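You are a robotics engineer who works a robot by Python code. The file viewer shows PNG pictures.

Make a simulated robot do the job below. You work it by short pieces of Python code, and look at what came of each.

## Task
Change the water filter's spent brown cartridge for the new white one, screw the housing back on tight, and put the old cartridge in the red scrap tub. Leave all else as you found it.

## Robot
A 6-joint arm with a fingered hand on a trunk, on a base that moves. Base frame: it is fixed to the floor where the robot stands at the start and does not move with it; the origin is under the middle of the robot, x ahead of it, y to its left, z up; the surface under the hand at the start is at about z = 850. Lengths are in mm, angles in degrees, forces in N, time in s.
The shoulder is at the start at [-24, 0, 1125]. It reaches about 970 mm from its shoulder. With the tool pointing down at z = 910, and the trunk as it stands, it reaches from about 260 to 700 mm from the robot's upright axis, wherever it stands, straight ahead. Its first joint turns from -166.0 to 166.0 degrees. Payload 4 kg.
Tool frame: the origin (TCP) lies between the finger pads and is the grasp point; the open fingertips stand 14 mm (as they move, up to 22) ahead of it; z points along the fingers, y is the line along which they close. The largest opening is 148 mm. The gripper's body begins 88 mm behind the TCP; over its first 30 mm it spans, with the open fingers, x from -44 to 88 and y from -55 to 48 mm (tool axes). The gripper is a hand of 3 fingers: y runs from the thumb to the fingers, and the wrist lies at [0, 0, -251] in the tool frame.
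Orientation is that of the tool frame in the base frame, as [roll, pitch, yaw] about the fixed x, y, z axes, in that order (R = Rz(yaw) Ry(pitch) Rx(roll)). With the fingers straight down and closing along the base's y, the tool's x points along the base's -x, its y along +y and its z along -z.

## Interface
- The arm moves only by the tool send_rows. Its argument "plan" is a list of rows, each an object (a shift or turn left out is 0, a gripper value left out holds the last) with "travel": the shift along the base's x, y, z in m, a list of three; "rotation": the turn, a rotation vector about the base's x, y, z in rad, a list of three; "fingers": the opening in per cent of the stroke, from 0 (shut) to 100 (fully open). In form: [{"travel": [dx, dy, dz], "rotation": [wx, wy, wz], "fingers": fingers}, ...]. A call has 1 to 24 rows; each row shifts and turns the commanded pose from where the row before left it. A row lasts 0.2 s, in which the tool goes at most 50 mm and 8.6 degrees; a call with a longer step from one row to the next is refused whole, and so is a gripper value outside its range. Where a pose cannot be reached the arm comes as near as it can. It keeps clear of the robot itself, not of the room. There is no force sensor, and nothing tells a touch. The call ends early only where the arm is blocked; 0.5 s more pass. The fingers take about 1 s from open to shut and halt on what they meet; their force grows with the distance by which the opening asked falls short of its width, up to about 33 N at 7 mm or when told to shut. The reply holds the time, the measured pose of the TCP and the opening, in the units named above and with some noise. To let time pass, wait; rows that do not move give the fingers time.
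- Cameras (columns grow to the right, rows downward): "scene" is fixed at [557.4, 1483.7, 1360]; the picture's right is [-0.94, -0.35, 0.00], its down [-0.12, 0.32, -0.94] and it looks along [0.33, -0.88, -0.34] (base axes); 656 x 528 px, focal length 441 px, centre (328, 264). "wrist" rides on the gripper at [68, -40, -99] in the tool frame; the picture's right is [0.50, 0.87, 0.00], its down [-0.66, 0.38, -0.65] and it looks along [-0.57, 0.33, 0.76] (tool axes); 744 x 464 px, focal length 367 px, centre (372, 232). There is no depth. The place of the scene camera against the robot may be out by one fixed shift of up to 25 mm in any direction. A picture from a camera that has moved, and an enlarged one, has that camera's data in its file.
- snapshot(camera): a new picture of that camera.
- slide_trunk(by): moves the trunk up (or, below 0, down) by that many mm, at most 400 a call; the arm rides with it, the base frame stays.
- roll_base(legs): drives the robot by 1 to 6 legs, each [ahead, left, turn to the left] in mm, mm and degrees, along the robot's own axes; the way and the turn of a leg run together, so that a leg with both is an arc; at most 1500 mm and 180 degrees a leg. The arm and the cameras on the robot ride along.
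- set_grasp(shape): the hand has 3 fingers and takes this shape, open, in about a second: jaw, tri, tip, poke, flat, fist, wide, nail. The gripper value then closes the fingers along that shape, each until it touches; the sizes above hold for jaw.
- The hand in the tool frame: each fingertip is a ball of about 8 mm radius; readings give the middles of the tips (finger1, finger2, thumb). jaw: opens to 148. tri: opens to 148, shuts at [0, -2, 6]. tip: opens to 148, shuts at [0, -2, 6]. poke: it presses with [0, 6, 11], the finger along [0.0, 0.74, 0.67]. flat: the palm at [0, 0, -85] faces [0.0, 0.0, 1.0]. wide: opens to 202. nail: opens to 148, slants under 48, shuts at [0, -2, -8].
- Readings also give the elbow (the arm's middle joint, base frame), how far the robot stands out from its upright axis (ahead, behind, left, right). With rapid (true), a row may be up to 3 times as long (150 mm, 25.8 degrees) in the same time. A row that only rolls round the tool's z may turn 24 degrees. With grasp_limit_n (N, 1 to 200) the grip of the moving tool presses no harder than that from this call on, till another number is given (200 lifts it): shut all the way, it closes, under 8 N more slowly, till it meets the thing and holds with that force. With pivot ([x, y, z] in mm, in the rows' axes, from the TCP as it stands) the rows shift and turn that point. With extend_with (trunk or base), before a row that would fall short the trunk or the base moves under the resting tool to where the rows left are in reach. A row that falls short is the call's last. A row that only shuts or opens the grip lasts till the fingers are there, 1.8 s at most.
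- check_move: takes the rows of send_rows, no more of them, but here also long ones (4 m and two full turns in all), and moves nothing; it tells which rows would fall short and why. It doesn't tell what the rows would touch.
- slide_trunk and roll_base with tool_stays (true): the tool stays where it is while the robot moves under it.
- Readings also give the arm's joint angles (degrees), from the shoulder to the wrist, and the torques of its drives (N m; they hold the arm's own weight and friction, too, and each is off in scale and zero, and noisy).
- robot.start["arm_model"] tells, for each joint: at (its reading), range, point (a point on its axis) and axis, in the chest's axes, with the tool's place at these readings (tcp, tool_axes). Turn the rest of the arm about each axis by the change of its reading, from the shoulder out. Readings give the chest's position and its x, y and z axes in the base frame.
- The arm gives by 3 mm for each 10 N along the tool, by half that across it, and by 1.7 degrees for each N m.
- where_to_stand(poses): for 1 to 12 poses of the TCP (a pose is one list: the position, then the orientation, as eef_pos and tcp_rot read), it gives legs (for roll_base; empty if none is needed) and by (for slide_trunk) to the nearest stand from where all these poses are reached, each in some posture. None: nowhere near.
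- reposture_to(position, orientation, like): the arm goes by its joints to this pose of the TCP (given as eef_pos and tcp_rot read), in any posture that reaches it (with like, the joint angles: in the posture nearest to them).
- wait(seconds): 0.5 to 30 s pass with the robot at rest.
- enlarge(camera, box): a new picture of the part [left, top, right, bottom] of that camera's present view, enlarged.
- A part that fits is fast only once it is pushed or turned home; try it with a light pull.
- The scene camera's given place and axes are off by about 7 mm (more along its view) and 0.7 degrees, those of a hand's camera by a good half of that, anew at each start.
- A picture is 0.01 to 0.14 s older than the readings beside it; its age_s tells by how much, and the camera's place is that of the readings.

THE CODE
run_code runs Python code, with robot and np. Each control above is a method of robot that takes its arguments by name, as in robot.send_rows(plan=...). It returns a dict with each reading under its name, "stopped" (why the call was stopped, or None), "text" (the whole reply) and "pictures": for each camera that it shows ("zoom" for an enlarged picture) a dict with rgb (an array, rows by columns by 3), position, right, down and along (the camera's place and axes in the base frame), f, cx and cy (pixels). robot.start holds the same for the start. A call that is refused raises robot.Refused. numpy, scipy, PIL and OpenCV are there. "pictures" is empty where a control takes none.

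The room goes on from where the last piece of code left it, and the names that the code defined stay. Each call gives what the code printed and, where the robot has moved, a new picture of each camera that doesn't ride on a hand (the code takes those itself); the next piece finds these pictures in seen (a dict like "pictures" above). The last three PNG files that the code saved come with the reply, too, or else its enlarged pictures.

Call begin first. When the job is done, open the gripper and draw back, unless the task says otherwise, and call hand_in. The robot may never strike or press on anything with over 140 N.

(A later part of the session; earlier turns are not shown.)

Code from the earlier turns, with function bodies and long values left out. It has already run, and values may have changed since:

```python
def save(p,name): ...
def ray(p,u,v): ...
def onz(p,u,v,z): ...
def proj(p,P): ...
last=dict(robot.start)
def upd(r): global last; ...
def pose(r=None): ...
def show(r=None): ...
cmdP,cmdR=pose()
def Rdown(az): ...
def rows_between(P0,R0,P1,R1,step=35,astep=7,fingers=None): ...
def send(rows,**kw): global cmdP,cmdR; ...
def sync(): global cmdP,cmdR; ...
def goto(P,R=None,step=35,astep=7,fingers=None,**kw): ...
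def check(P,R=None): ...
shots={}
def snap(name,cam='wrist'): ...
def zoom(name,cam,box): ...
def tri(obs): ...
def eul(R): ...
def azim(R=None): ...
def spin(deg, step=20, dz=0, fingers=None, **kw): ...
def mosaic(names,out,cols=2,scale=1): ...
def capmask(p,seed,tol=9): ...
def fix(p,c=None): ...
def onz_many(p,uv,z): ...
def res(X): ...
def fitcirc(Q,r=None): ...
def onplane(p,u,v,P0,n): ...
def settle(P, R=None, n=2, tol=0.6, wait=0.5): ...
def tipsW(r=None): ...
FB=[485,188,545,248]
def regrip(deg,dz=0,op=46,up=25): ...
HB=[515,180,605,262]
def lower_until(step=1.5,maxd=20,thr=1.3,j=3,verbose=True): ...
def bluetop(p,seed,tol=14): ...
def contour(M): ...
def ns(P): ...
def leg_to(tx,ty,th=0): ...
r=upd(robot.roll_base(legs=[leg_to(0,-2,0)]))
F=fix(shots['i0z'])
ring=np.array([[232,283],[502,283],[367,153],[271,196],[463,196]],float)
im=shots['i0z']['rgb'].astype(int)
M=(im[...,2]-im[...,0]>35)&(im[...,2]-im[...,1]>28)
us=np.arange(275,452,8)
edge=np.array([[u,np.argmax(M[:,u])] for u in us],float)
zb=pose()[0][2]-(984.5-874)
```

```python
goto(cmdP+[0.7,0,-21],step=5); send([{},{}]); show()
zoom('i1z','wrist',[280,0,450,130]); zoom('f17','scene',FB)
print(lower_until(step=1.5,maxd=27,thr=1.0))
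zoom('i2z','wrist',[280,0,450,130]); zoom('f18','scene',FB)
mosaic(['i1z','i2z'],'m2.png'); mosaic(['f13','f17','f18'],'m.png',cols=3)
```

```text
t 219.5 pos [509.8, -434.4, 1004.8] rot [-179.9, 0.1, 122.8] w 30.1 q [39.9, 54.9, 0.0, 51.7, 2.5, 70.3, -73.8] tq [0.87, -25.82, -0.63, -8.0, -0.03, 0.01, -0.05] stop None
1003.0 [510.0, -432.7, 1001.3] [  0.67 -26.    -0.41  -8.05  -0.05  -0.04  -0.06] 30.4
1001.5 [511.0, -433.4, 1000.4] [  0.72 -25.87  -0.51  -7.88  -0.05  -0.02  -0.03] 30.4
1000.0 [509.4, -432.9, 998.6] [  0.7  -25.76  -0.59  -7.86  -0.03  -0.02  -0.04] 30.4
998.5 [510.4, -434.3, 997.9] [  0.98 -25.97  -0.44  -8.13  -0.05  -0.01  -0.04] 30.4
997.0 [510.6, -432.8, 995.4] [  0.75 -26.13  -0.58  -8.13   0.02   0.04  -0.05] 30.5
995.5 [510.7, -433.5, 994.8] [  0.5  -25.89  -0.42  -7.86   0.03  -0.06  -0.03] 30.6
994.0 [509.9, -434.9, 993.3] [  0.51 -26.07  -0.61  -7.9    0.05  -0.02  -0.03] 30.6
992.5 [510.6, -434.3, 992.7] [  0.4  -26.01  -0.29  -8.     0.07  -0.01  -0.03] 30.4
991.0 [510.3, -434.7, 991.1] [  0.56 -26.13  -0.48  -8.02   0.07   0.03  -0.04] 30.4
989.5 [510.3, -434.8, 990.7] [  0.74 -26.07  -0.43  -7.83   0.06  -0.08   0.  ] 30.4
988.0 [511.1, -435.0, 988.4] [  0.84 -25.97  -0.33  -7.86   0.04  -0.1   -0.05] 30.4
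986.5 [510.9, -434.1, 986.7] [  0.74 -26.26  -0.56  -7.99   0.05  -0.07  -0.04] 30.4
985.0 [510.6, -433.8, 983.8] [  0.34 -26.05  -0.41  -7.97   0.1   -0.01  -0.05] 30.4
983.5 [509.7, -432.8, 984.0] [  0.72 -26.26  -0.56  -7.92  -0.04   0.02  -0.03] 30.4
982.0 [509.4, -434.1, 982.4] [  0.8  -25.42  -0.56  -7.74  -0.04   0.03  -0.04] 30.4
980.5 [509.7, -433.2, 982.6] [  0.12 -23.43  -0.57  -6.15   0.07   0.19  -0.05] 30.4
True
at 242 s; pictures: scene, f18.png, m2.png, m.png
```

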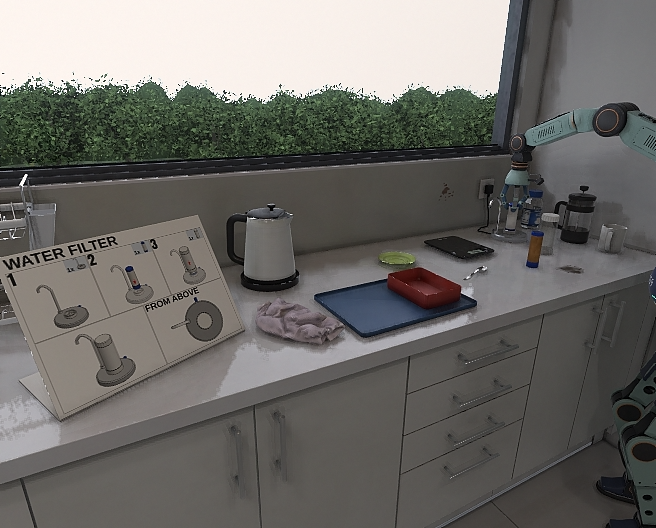

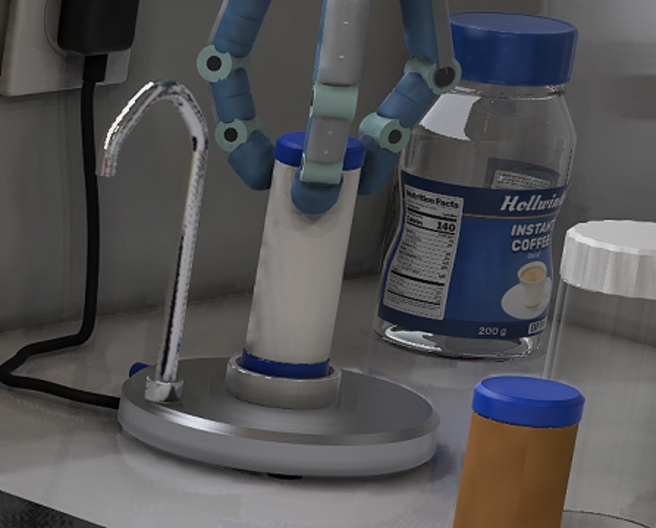

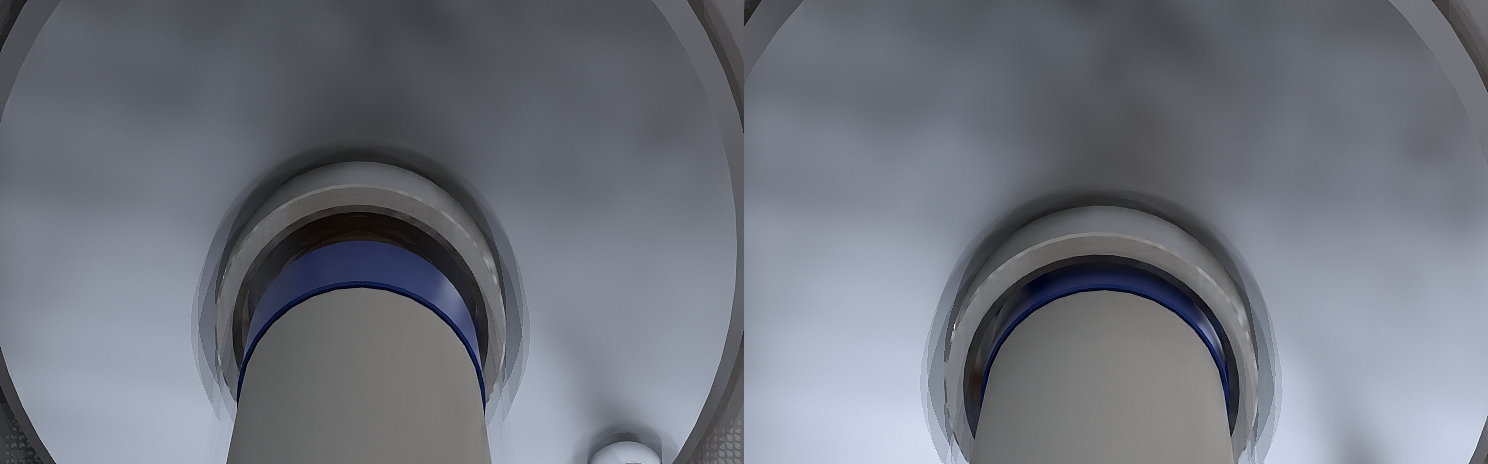

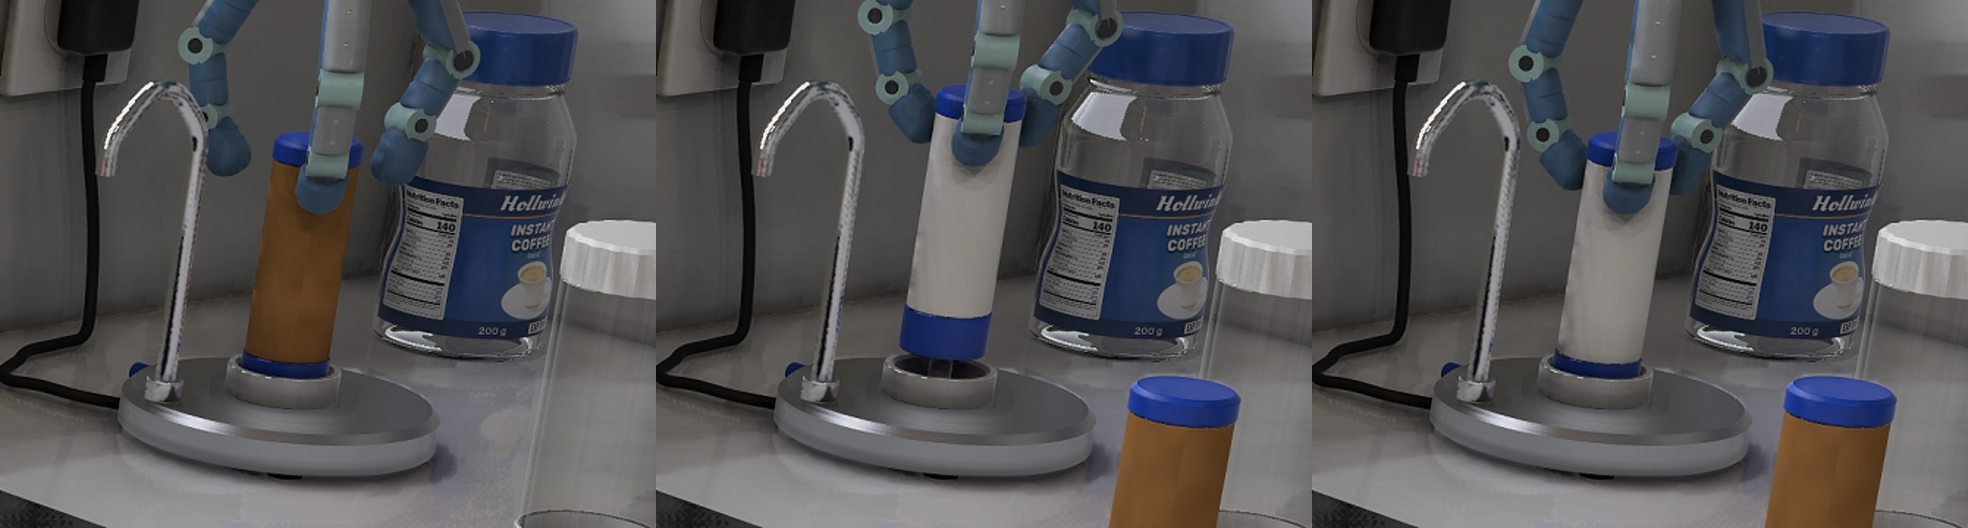

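```python
goto(cmdP+[0,0,-2]); send([{},{}]); show()
goto(cmdP+[0,0,3]); send([{}]); show()
send([{'fingers':20}]); send([{'fingers':24}]); send([{'fingers':30}]); send([{'fingers':42}]); show()
goto(cmdP+[0,0,40],step=8); goto([cmdP[0],cmdP[1],1065],step=15); send([{},{}]); show()
snap('i3'); zoom('f19','scene',FB)
goto([385,-273,1065],step=25,fingers=52); send([{},{}]); show(); snap('u0')
spin(-120); send([{},{}]); show(); snap('u1')
mosaic(['u0','u1'],'m.png')
```

```text
t 243.5 pos [510.0, -433.6, 982.5] rot [-179.9, 0.3, 122.8] w 31.1 q [39.8, 56.2, 0.0, 53.0, 2.5, 67.6, -73.8] tq [-0.01, -20.43, -0.4, -4.5, 0.11, 0.24, -0.06] stop None
t 244.9 pos [509.2, -433.9, 981.5] rot [-179.9, 0.2, 122.8] w 30.9 q [39.8, 56.0, 0.0, 53.3, 2.5, 67.6, -73.8] tq [0.32, -24.17, -0.52, -6.72, 0.05, 0.17, -0.07] stop None
t 248.0 pos [510.3, -433.3, 980.9] rot [-179.9, 0.1, 122.8] w 60.7 q [39.8, 56.1, 0.0, 53.2, 2.5, 67.6, -73.8] tq [0.75, -25.14, -0.19, -7.49, -0.05, -0.03, -0.02] stop None
t 251.0 pos [509.4, -434.3, 1063.7] rot [-179.9, 0.1, 122.8] w 60.7 q [40.1, 52.3, 0.0, 46.9, 2.4, 77.7, -73.7] tq [0.79, -24.44, -0.47, -7.72, -0.06, -0.05, -0.03] stop None
t 253.7 pos [384.3, -275.7, 1064.1] rot [-179.9, 0.2, 122.8] w 75.5 q [35.3, 20.0, 0.0, 104.7, 2.7, 52.0, -70.0] tq [0.31, -16.05, -0.51, -7.01, -0.04, 0.02, -0.05] stop None
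t 255.8 pos [384.1, -273.5, 1064.1] rot [179.9, 0.1, 2.9] w 75.5 q [35.2, 20.2, 0.0, 104.5, 2.7, 52.2, 49.9] tq [0.0, -16.55, -0.28, -6.71, 0.01, -0.02, -0.1] stop None
at 256 s; pictures: scene, u0.png, u1.png, m.png
```

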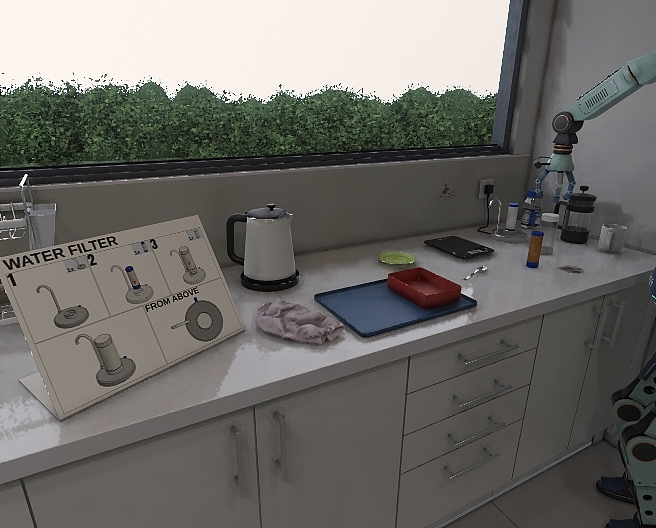

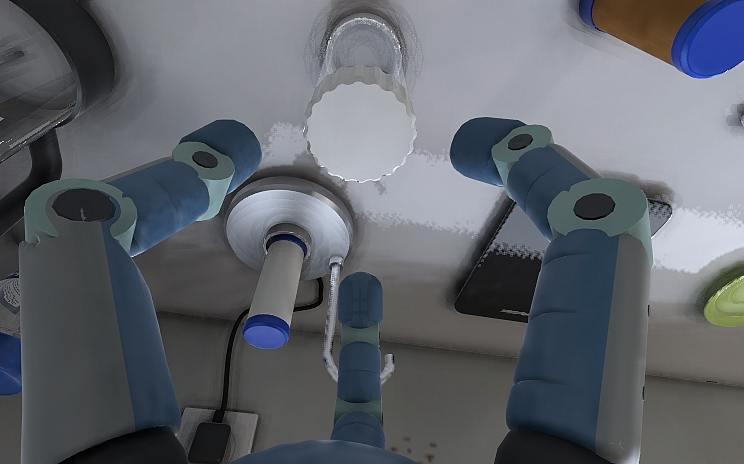

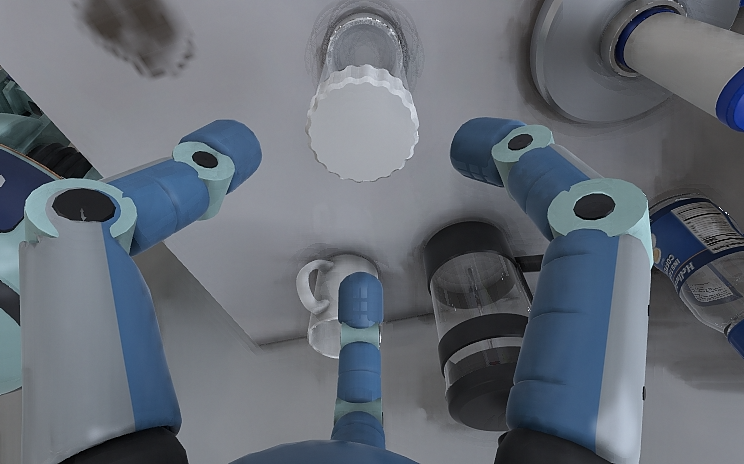

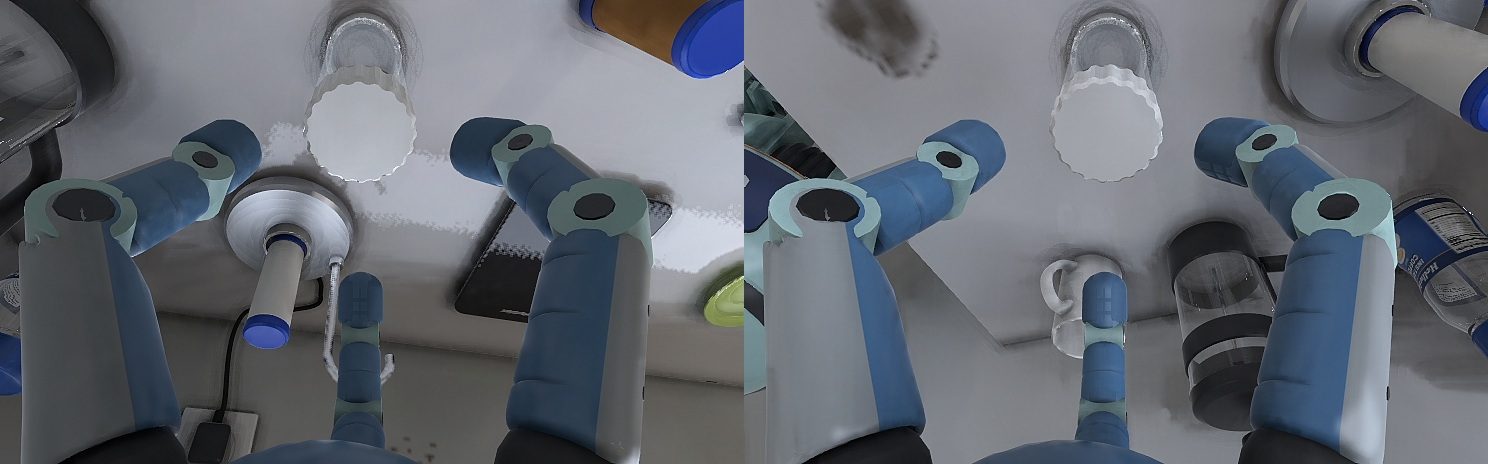

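```python
P,e=tri([(fix(shots['u0']),360,133),(fix(shots['u1']),363,132)]); print(P,e)
spin(112-azim()); send([{},{}]); show(); snap('u2')
print(settle([P[0],P[1],1064]))
goto(cmdP+[0,0,-74],step=12); 
print(settle([P[0],P[1],989.5])); show(); snap('u3')
```

```text
[ 384.93893405 -275.76098736  992.58563654] [array([ 0.4, -0.2]), array([0.3, 0.2])]
t 258.7 pos [384.4, -273.4, 1064.2] rot [180.0, 0.0, -157.9] w 75.5 q [35.2, 20.3, 0.0, 104.3, 2.8, 52.4, -149.2] tq [0.16, -16.41, -0.45, -6.74, -0.04, -0.07, 0.03] stop None
[-0.62773262  0.43901264 -0.2       ]
[-0.66106595 -1.06098736 -0.76666667]
t 266.6 pos [386.6, -277.1, 989.5] rot [179.9, -0.1, -158.0] w 75.5 q [35.0, 27.3, 0.0, 107.6, 3.3, 42.1, -149.7] tq [0.55, -17.22, -0.54, -6.2, -0.01, -0.01, -0.04] stop None
at 267 s; pictures: scene, u2.png, u3.png
```

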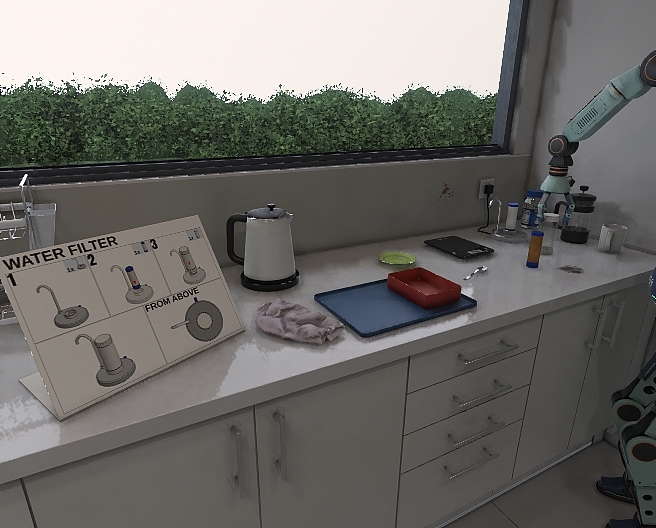

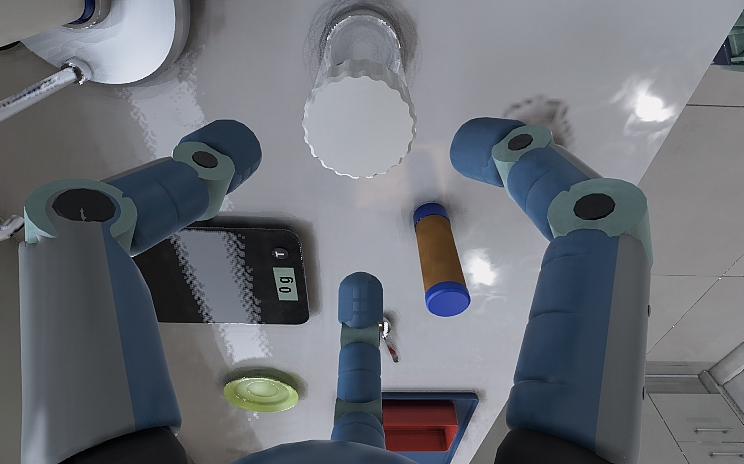

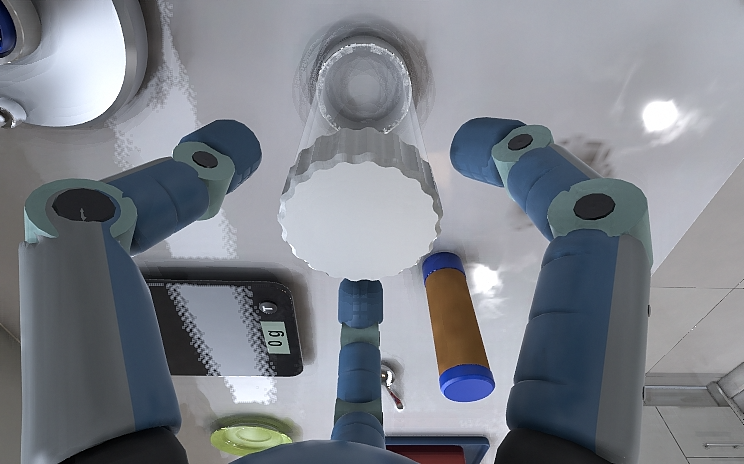

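```python
send([{'fingers':43}])
send([{'fingers':0}],grasp_limit_n=5); send([{},{},{}]); show(); print(last['fingertips']); snap('u4')
send([{'fingers':0},{},{},{}],grasp_limit_n=25); show(); print(last['fingertips']); snap('u5')
goto(cmdP+[0,0,20],step=5); send([{},{}]); show(); print(last['fingertips']); snap('u6')
mosaic(['u3','u4','u5','u6'],'m.png'); zoom('h3','scene',HB)
```

```text
t 269.4 pos [386.6, -277.0, 989.3] rot [179.9, -0.1, -158.0] w 53.7 q [35.0, 27.3, 0.0, 107.6, 3.3, 42.1, -149.7] tq [0.37, -17.89, -0.44, -6.31, -0.07, -0.1, -0.01] stop None
[[30.5, 17.3, 6.5], [-29.5, 16.7, 5.2], [0.6, -34.3, 5.2]]
t 270.3 pos [386.6, -277.1, 989.1] rot [179.9, -0.1, -158.0] w 53.2 q [35.0, 27.3, 0.0, 107.6, 3.3, 42.0, -149.7] tq [0.27, -18.17, -0.31, -6.25, -0.03, -0.05, -0.06] stop None
[[31.2, 18.0, 5.3], [-29.0, 17.0, 4.6], [-0.4, -31.4, 5.0]]
t 272.1 pos [384.4, -275.5, 1009.2] rot [179.9, -0.1, -158.0] w 53.2 q [35.1, 25.3, 0.0, 107.1, 3.1, 44.6, -149.6] tq [0.24, -17.58, -0.25, -6.52, -0.05, -0.06, -0.02] stop None
[[31.2, 18.0, 5.3], [-28.4, 17.0, 4.8], [-0.4, -31.4, 5.0]]
at 272 s; pictures: scene, u6.png, m.png, h3.png
```

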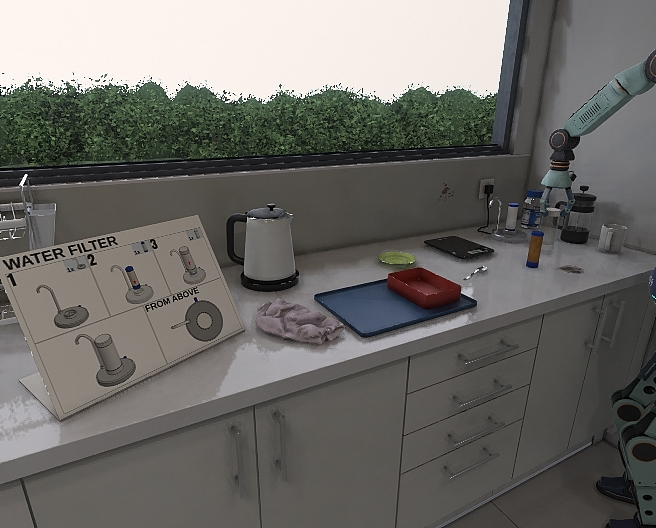

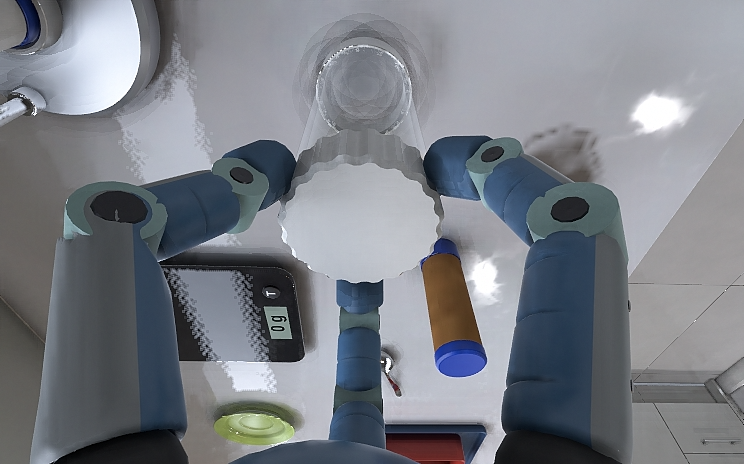

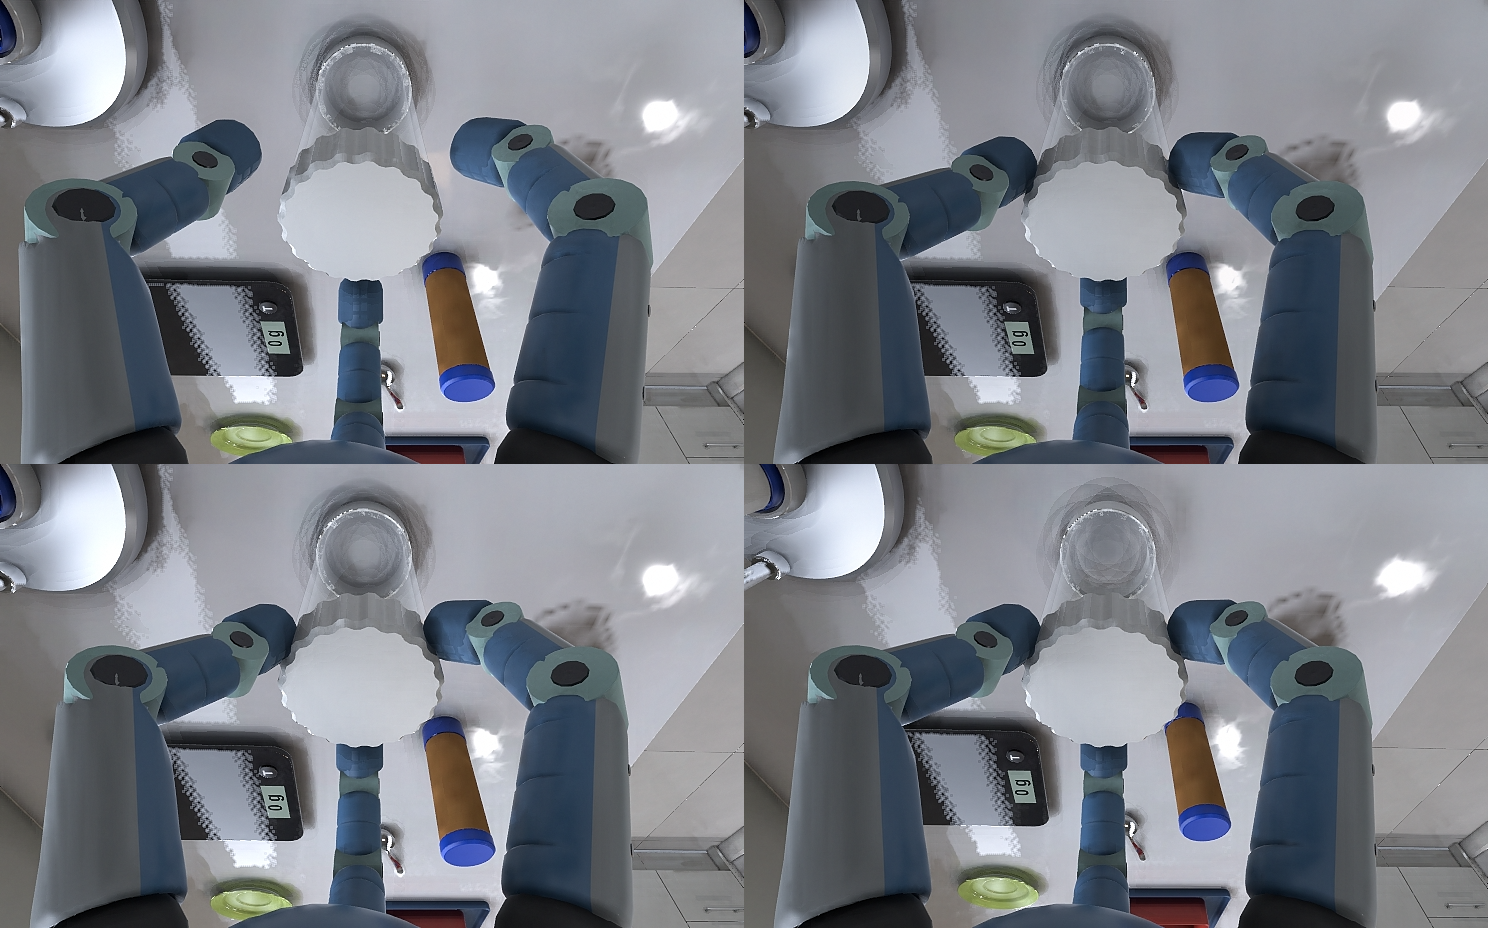

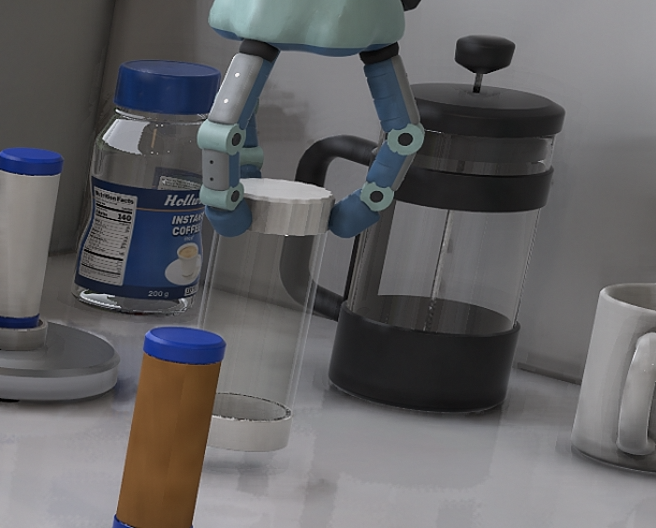

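```python
goto([cmdP[0],cmdP[1],1156],step=20)
goto([509.3,-433.5,1156],step=15); show()
goto(cmdP+[0,0,-14],step=5)
print(settle([509.0,-434.4,1141])); show(); print(cmdP)
snap('v0'); zoom('v0z','wrist',[280,0,450,140]); zoom('f20','scene',[485,172,545,232])
```

```text
t 277.4 pos [510.5, -435.8, 1157.4] rot [179.9, -0.1, -158.0] w 53.0 q [40.6, 54.8, 0.0, 26.9, 2.5, 95.5, -152.6] tq [1.07, -26.16, -0.33, -7.78, -0.01, -0.09, -0.03] stop None
[ 1.36666667 -0.9         0.6       ]
t 281.5 pos [510.2, -435.7, 1140.3] rot [179.9, -0.1, -158.0] w 53.0 q [40.6, 53.4, 0.0, 32.2, 2.5, 91.6, -152.8] tq [1.07, -25.86, -0.62, -8.07, -0.07, -0.05, -0.06] stop None
[ 508.93333333 -435.         1140.76666667]
at 281 s; pictures: scene, v0.png, v0z.png, f20.png
```

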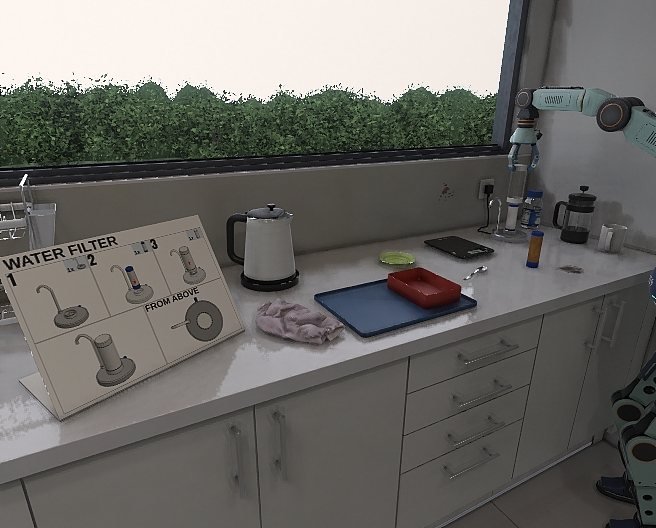

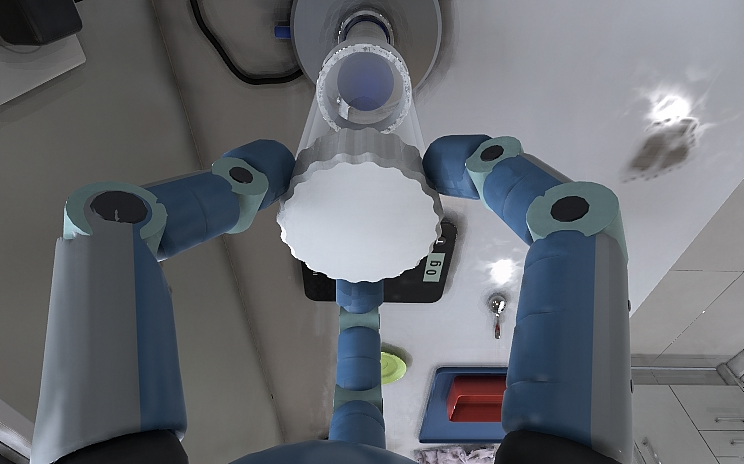

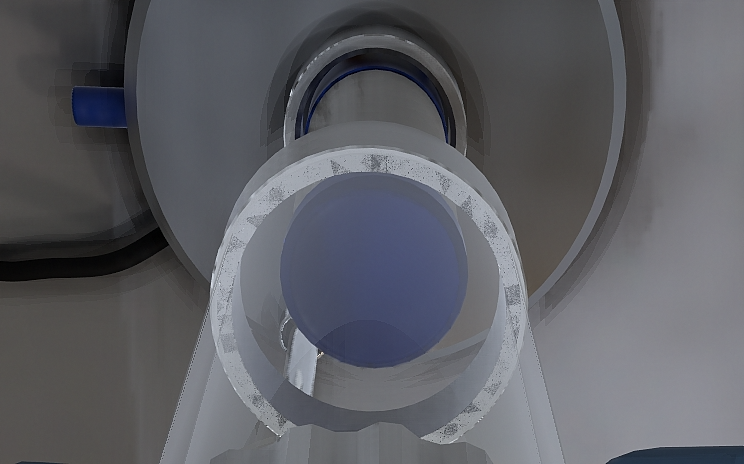

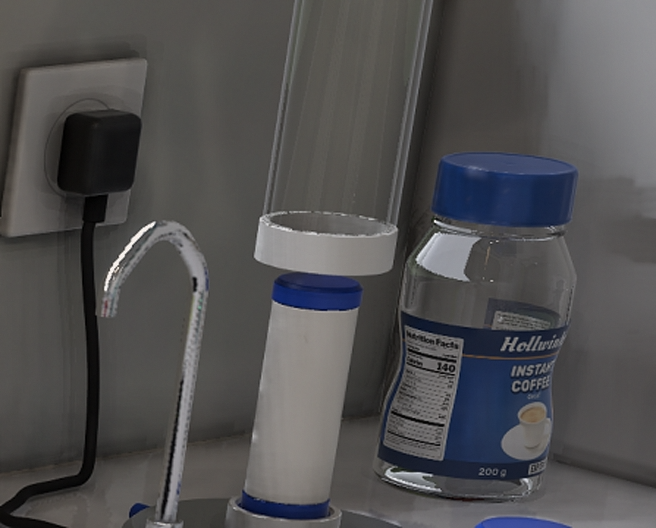

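```python
goto(cmdP+[0,0,-20],step=4); show()
goto(cmdP+[0,0,-88],step=8); 
print(settle([509.0,-434.4,1032])); show(); print(cmdP)
snap('v1'); zoom('v1z','wrist',[280,0,450,140]); zoom('f21','scene',FB)
```

```text
t 282.7 pos [511.0, -436.1, 1120.4] rot [179.9, -0.2, -158.0] w 53.0 q [40.5, 52.5, 0.0, 37.3, 2.5, 87.4, -152.8] tq [1.17, -25.99, -0.62, -7.98, -0.06, -0.1, -0.07] stop None
[ 0.53333333  0.76666667 -0.3       ]
t 288.3 pos [508.7, -432.6, 1033.9] rot [180.0, -0.1, -158.0] w 52.9 q [40.1, 53.3, 0.0, 50.0, 2.6, 73.7, -153.0] tq [0.49, -25.85, -0.53, -7.45, -0.12, -0.08, -0.04] stop None
[ 508.36666667 -432.6        1033.2       ]
at 288 s; pictures: scene, v1.png, v1z.png, f21.png
```

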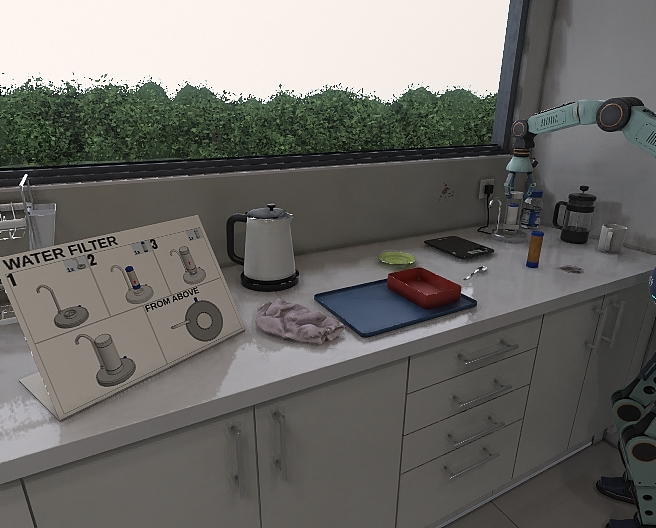

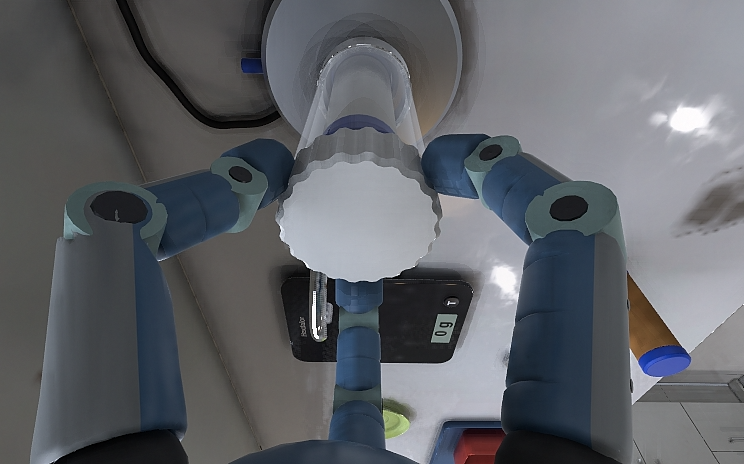

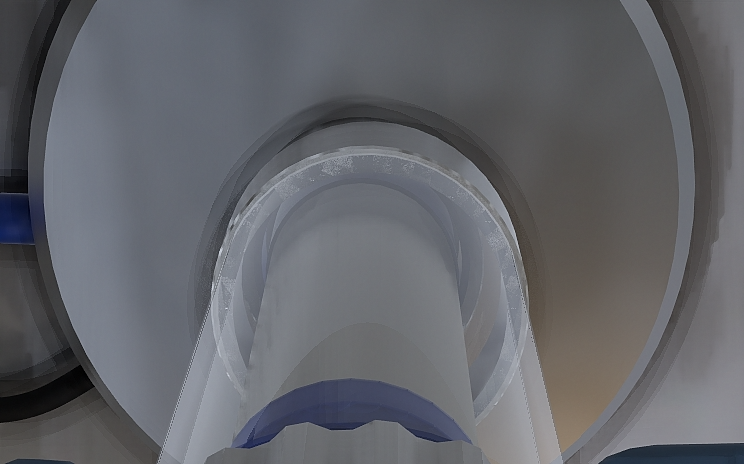

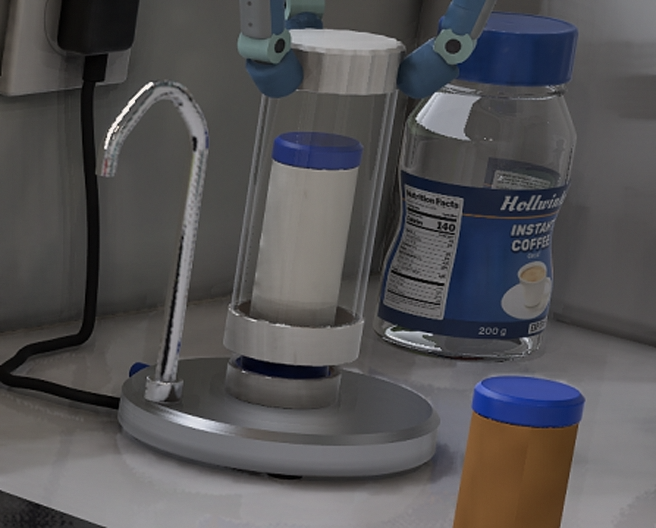

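```python
F=fix(shots['v1z']); print(F['right'].round(2))
disc=np.array([[44,185],[679,195],[85,0],[622,0],[120,405],[598,412],[60,285],[664,290]],float)
for z in (873,876): print('disc',z,fitcirc(onz_many(F,disc,z)).round(1))
ring=np.array([[211,300],[528,300],[368,146],[258,190],[480,192]],float)
zb=pose()[0][2]-139
for z in (zb+13,zb+16,zb+19): print('ring top',z,fitcirc(onz_many(F,ring,z)).round(1))
ringb=np.array([[368,122],[290,146],[446,146],[250,182],[487,184]],float)
for z in (zb-3,zb,zb+3): print('ring bottom',z,fitcirc(onz_many(F,ringb,z),r=29.5).round(1))
p=zoom('f22','scene',[499,214,523,233])
F0=fix(shots['i0z']); disc0=np.array([[15,195],[718,200],[78,0],[654,0],[104,440],[668,385]],float); print('disc earlier',fitcirc(onz_many(F0,disc0,873)).round(1))
```

```text
[-0.79  0.61  0.01]
disc 873 [ 507.5 -435.1   64.9]
disc 876 [ 506.9 -435.8   64.2]
ring top 907.9000000000001 [ 507.9 -431.6   29.6]
ring top 910.9000000000001 [ 507.2 -432.5   29.2]
ring top 913.9000000000001 [ 506.5 -433.4   28.8]
ring bottom 891.9000000000001 [ 508.7 -489.8   25. ]
ring bottom 894.9000000000001 [ 507.7 -432.2   25. ]
ring bottom 897.9000000000001 [ 507.3 -432.6   25. ]
disc earlier [ 507.  -434.3   64.3]
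at 288 s; pictures: f22.png
```

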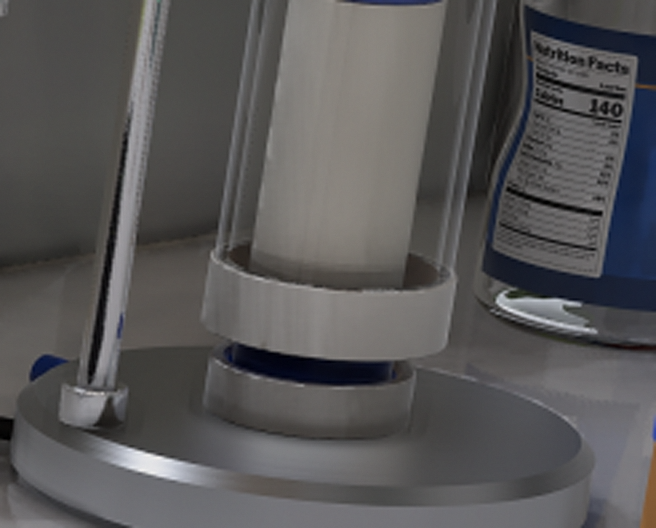

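```python
goto(cmdP+[2.0,-1.5,-4]); send([{},{}]); show()
zoom('f23','scene',[499,214,523,233])
print(lower_until(step=1.2,maxd=16,thr=1.0))
zoom('f24','scene',[499,214,523,233]); zoom('f25','scene',FB); snap('v2')
mosaic(['f23','f24'],'m.png'); mosaic(['f7','f8','f25'],'m2.png',cols=3)
```

```text
t 289.4 pos [510.7, -434.7, 1028.5] rot [179.9, -0.1, -158.0] w 52.8 q [40.0, 54.1, 0.0, 49.2, 2.5, 73.8, -153.0] tq [0.8, -26.07, -0.26, -7.9, -0.07, -0.05, -0.07] stop None
1028.0 [510.8, -433.6, 1027.7] [  0.56 -25.5   -0.35  -8.2   -0.05  -0.17  -0.05] 52.8
1026.8 [511.8, -434.1, 1026.3] [  0.74 -25.96  -0.41  -7.79  -0.03  -0.08  -0.07] 52.8
1025.6 [510.6, -434.4, 1025.6] [  0.77 -25.84  -0.6   -7.88  -0.03  -0.06  -0.02] 52.8
1024.4 [511.3, -434.7, 1023.5] [  0.7  -25.97  -0.67  -8.13  -0.07  -0.04  -0.05] 52.8
1023.2 [509.8, -435.0, 1024.0] [  0.67 -25.39  -0.22  -8.35  -0.02  -0.12  -0.02] 52.8
1022.0 [510.7, -435.7, 1021.3] [  0.74 -26.17  -0.42  -7.97   0.02  -0.11  -0.08] 52.8
1020.8 [511.2, -433.9, 1018.9] [  0.48 -25.76  -0.21  -7.99   0.    -0.1   -0.04] 52.8
1019.6 [511.3, -432.8, 1018.3] [ -0.13 -27.24  -0.45  -9.03   0.26  -0.95  -0.04] 53.0
1018.4 [511.2, -432.9, 1018.2] [  0.88 -25.78  -0.45  -9.09  -0.09  -0.82  -0.06] 53.0
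1017.2 [511.1, -432.9, 1018.1] [  1.31 -24.84  -0.57  -7.98  -0.23  -0.75  -0.03] 53.0
1016.0 [511.1, -433.0, 1017.9] [  1.42 -21.96  -0.5   -6.9   -0.19  -0.68  -0.02] 53.0
True
at 299 s; pictures: scene, v2.png, m.png, m2.png
```

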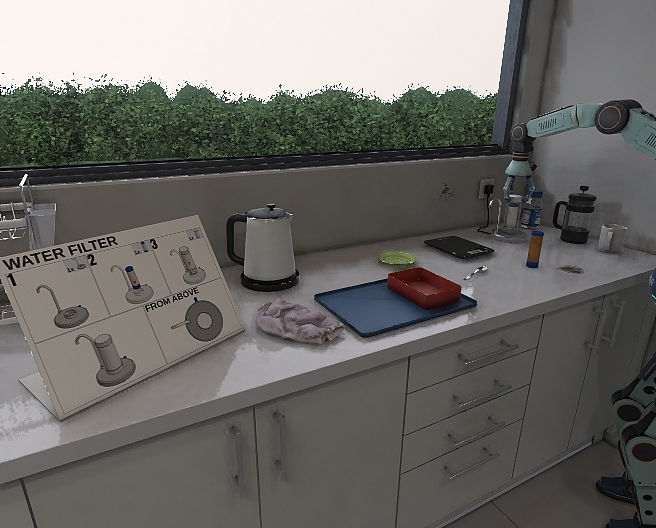

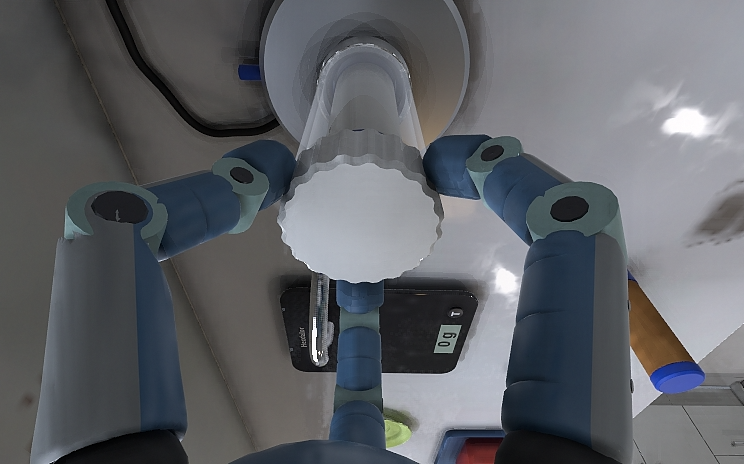

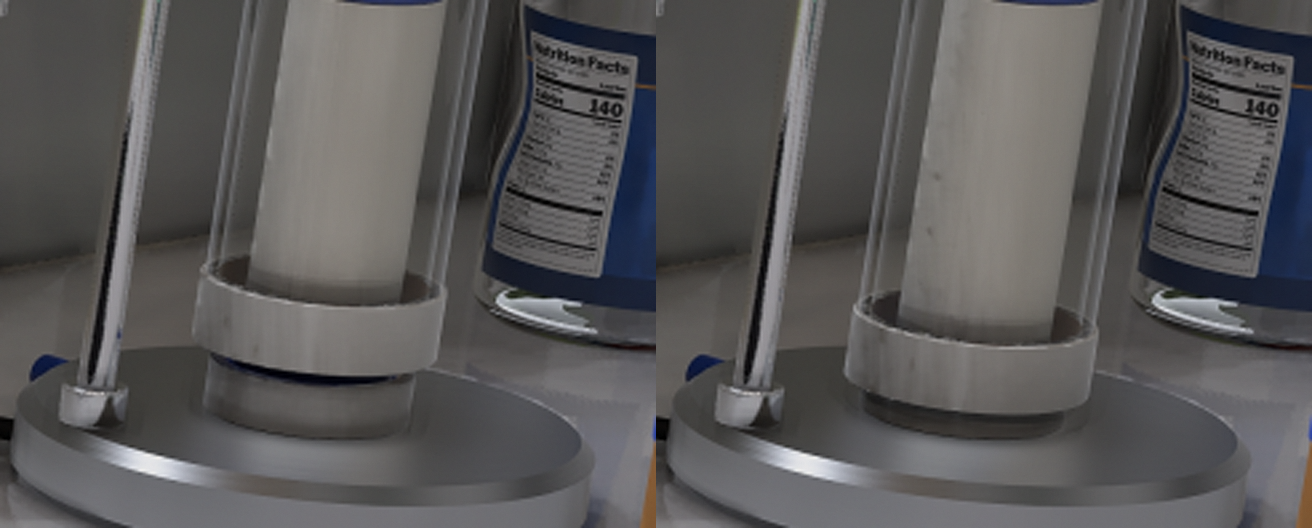

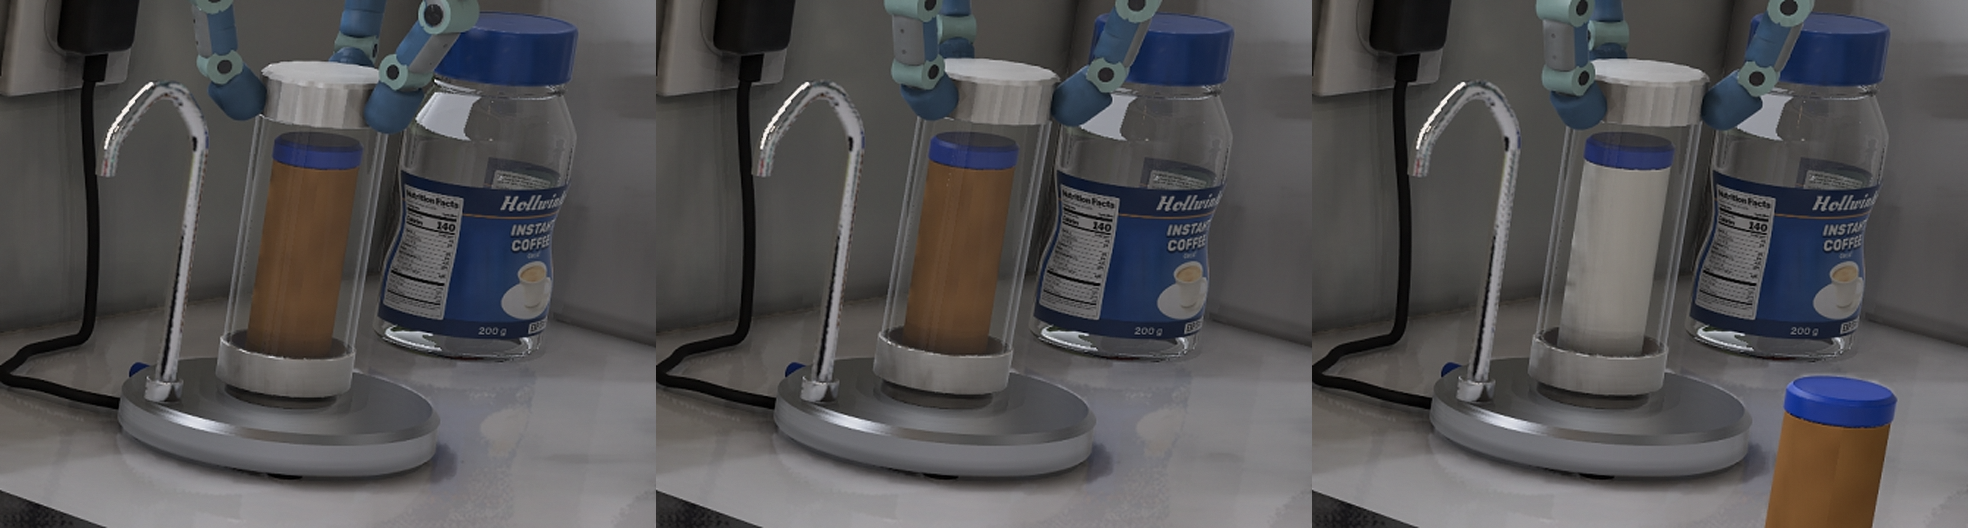

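```python
goto(cmdP+[-1.2,0,0]); send([{'fingers':0}],grasp_limit_n=200); show()
scr=0
for i in range(8):
    spin(-39,step=7,dz=-0.27); scr+=39; print(scr,end=' '); show()
    if abs(last['joint torques'][6])>0.4: break
zoom('f26','scene',FB); snap('v3')
mosaic(['f25','f26'],'m.png')
```

```text
t 299.8 pos [510.1, -435.8, 1018.7] rot [-180.0, 0.0, -157.9] w 53.3 q [40.1, 54.6, 0.0, 50.1, 2.6, 72.4, -153.2] tq [2.14, -21.54, -0.28, -6.65, -0.38, -0.28, 0.01] stop None
39 t 301.4 pos [509.6, -436.3, 1018.5] rot [-180.0, 0.2, 163.2] w 53.0 q [40.1, 54.4, 0.0, 50.6, 2.7, 71.9, -114.4] tq [-0.65, -22.77, -0.27, -7.26, 0.41, -0.55, 0.0] stop None
78 t 303.0 pos [508.8, -435.2, 1017.2] rot [180.0, 0.2, 124.0] w 53.0 q [40.1, 54.3, 0.0, 50.8, 2.6, 71.8, -75.2] tq [-1.2, -22.68, -0.34, -7.66, 0.46, -0.72, 0.0] stop None
117 t 304.5 pos [509.3, -435.7, 1017.1] rot [179.8, 0.0, 85.2] w 53.4 q [40.2, 54.1, 0.0, 51.2, 2.8, 71.5, -36.5] tq [-1.46, -24.2, -0.59, -7.77, 0.7, -0.65, 0.0] stop None
156 t 306.0 pos [509.5, -435.5, 1016.7] rot [-180.0, -0.1, 46.3] w 53.5 q [40.1, 54.5, 0.0, 50.6, 2.7, 72.1, 2.5] tq [-0.92, -25.39, -0.58, -8.38, 0.68, -1.61, 0.02] stop None
195 t 307.5 pos [508.6, -434.6, 1016.3] rot [-179.9, 0.3, 7.3] w 53.4 q [40.1, 54.7, 0.0, 50.2, 2.6, 72.5, 41.5] tq [1.32, -25.13, -0.41, -9.41, 0.05, -1.74, 0.02] stop None
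234 t 309.1 pos [509.0, -434.1, 1016.2] rot [179.8, 0.1, -31.9] w 53.7 q [40.0, 54.5, 0.0, 50.7, 2.4, 72.0, 81.0] tq [1.22, -26.0, -0.63, -10.64, 0.0, -1.88, 0.01] stop None
273 t 310.8 pos [509.4, -433.4, 1015.3] rot [180.0, -0.1, -70.8] w 53.5 q [39.9, 54.4, 0.0, 50.9, 2.5, 71.8, 119.8] tq [1.48, -25.89, -0.49, -10.37, -0.17, -1.7, 0.0] stop None
312 t 312.5 pos [509.7, -432.5, 1015.3] rot [179.9, 0.2, -109.9] w 53.4 q [40.0, 54.6, 0.0, 50.5, 2.8, 72.1, 158.7] tq [2.48, -26.17, -0.25, -9.69, -0.55, -1.56, 0.01] stop None
at 312 s; pictures: scene, f26.png, v3.png, m.png
```

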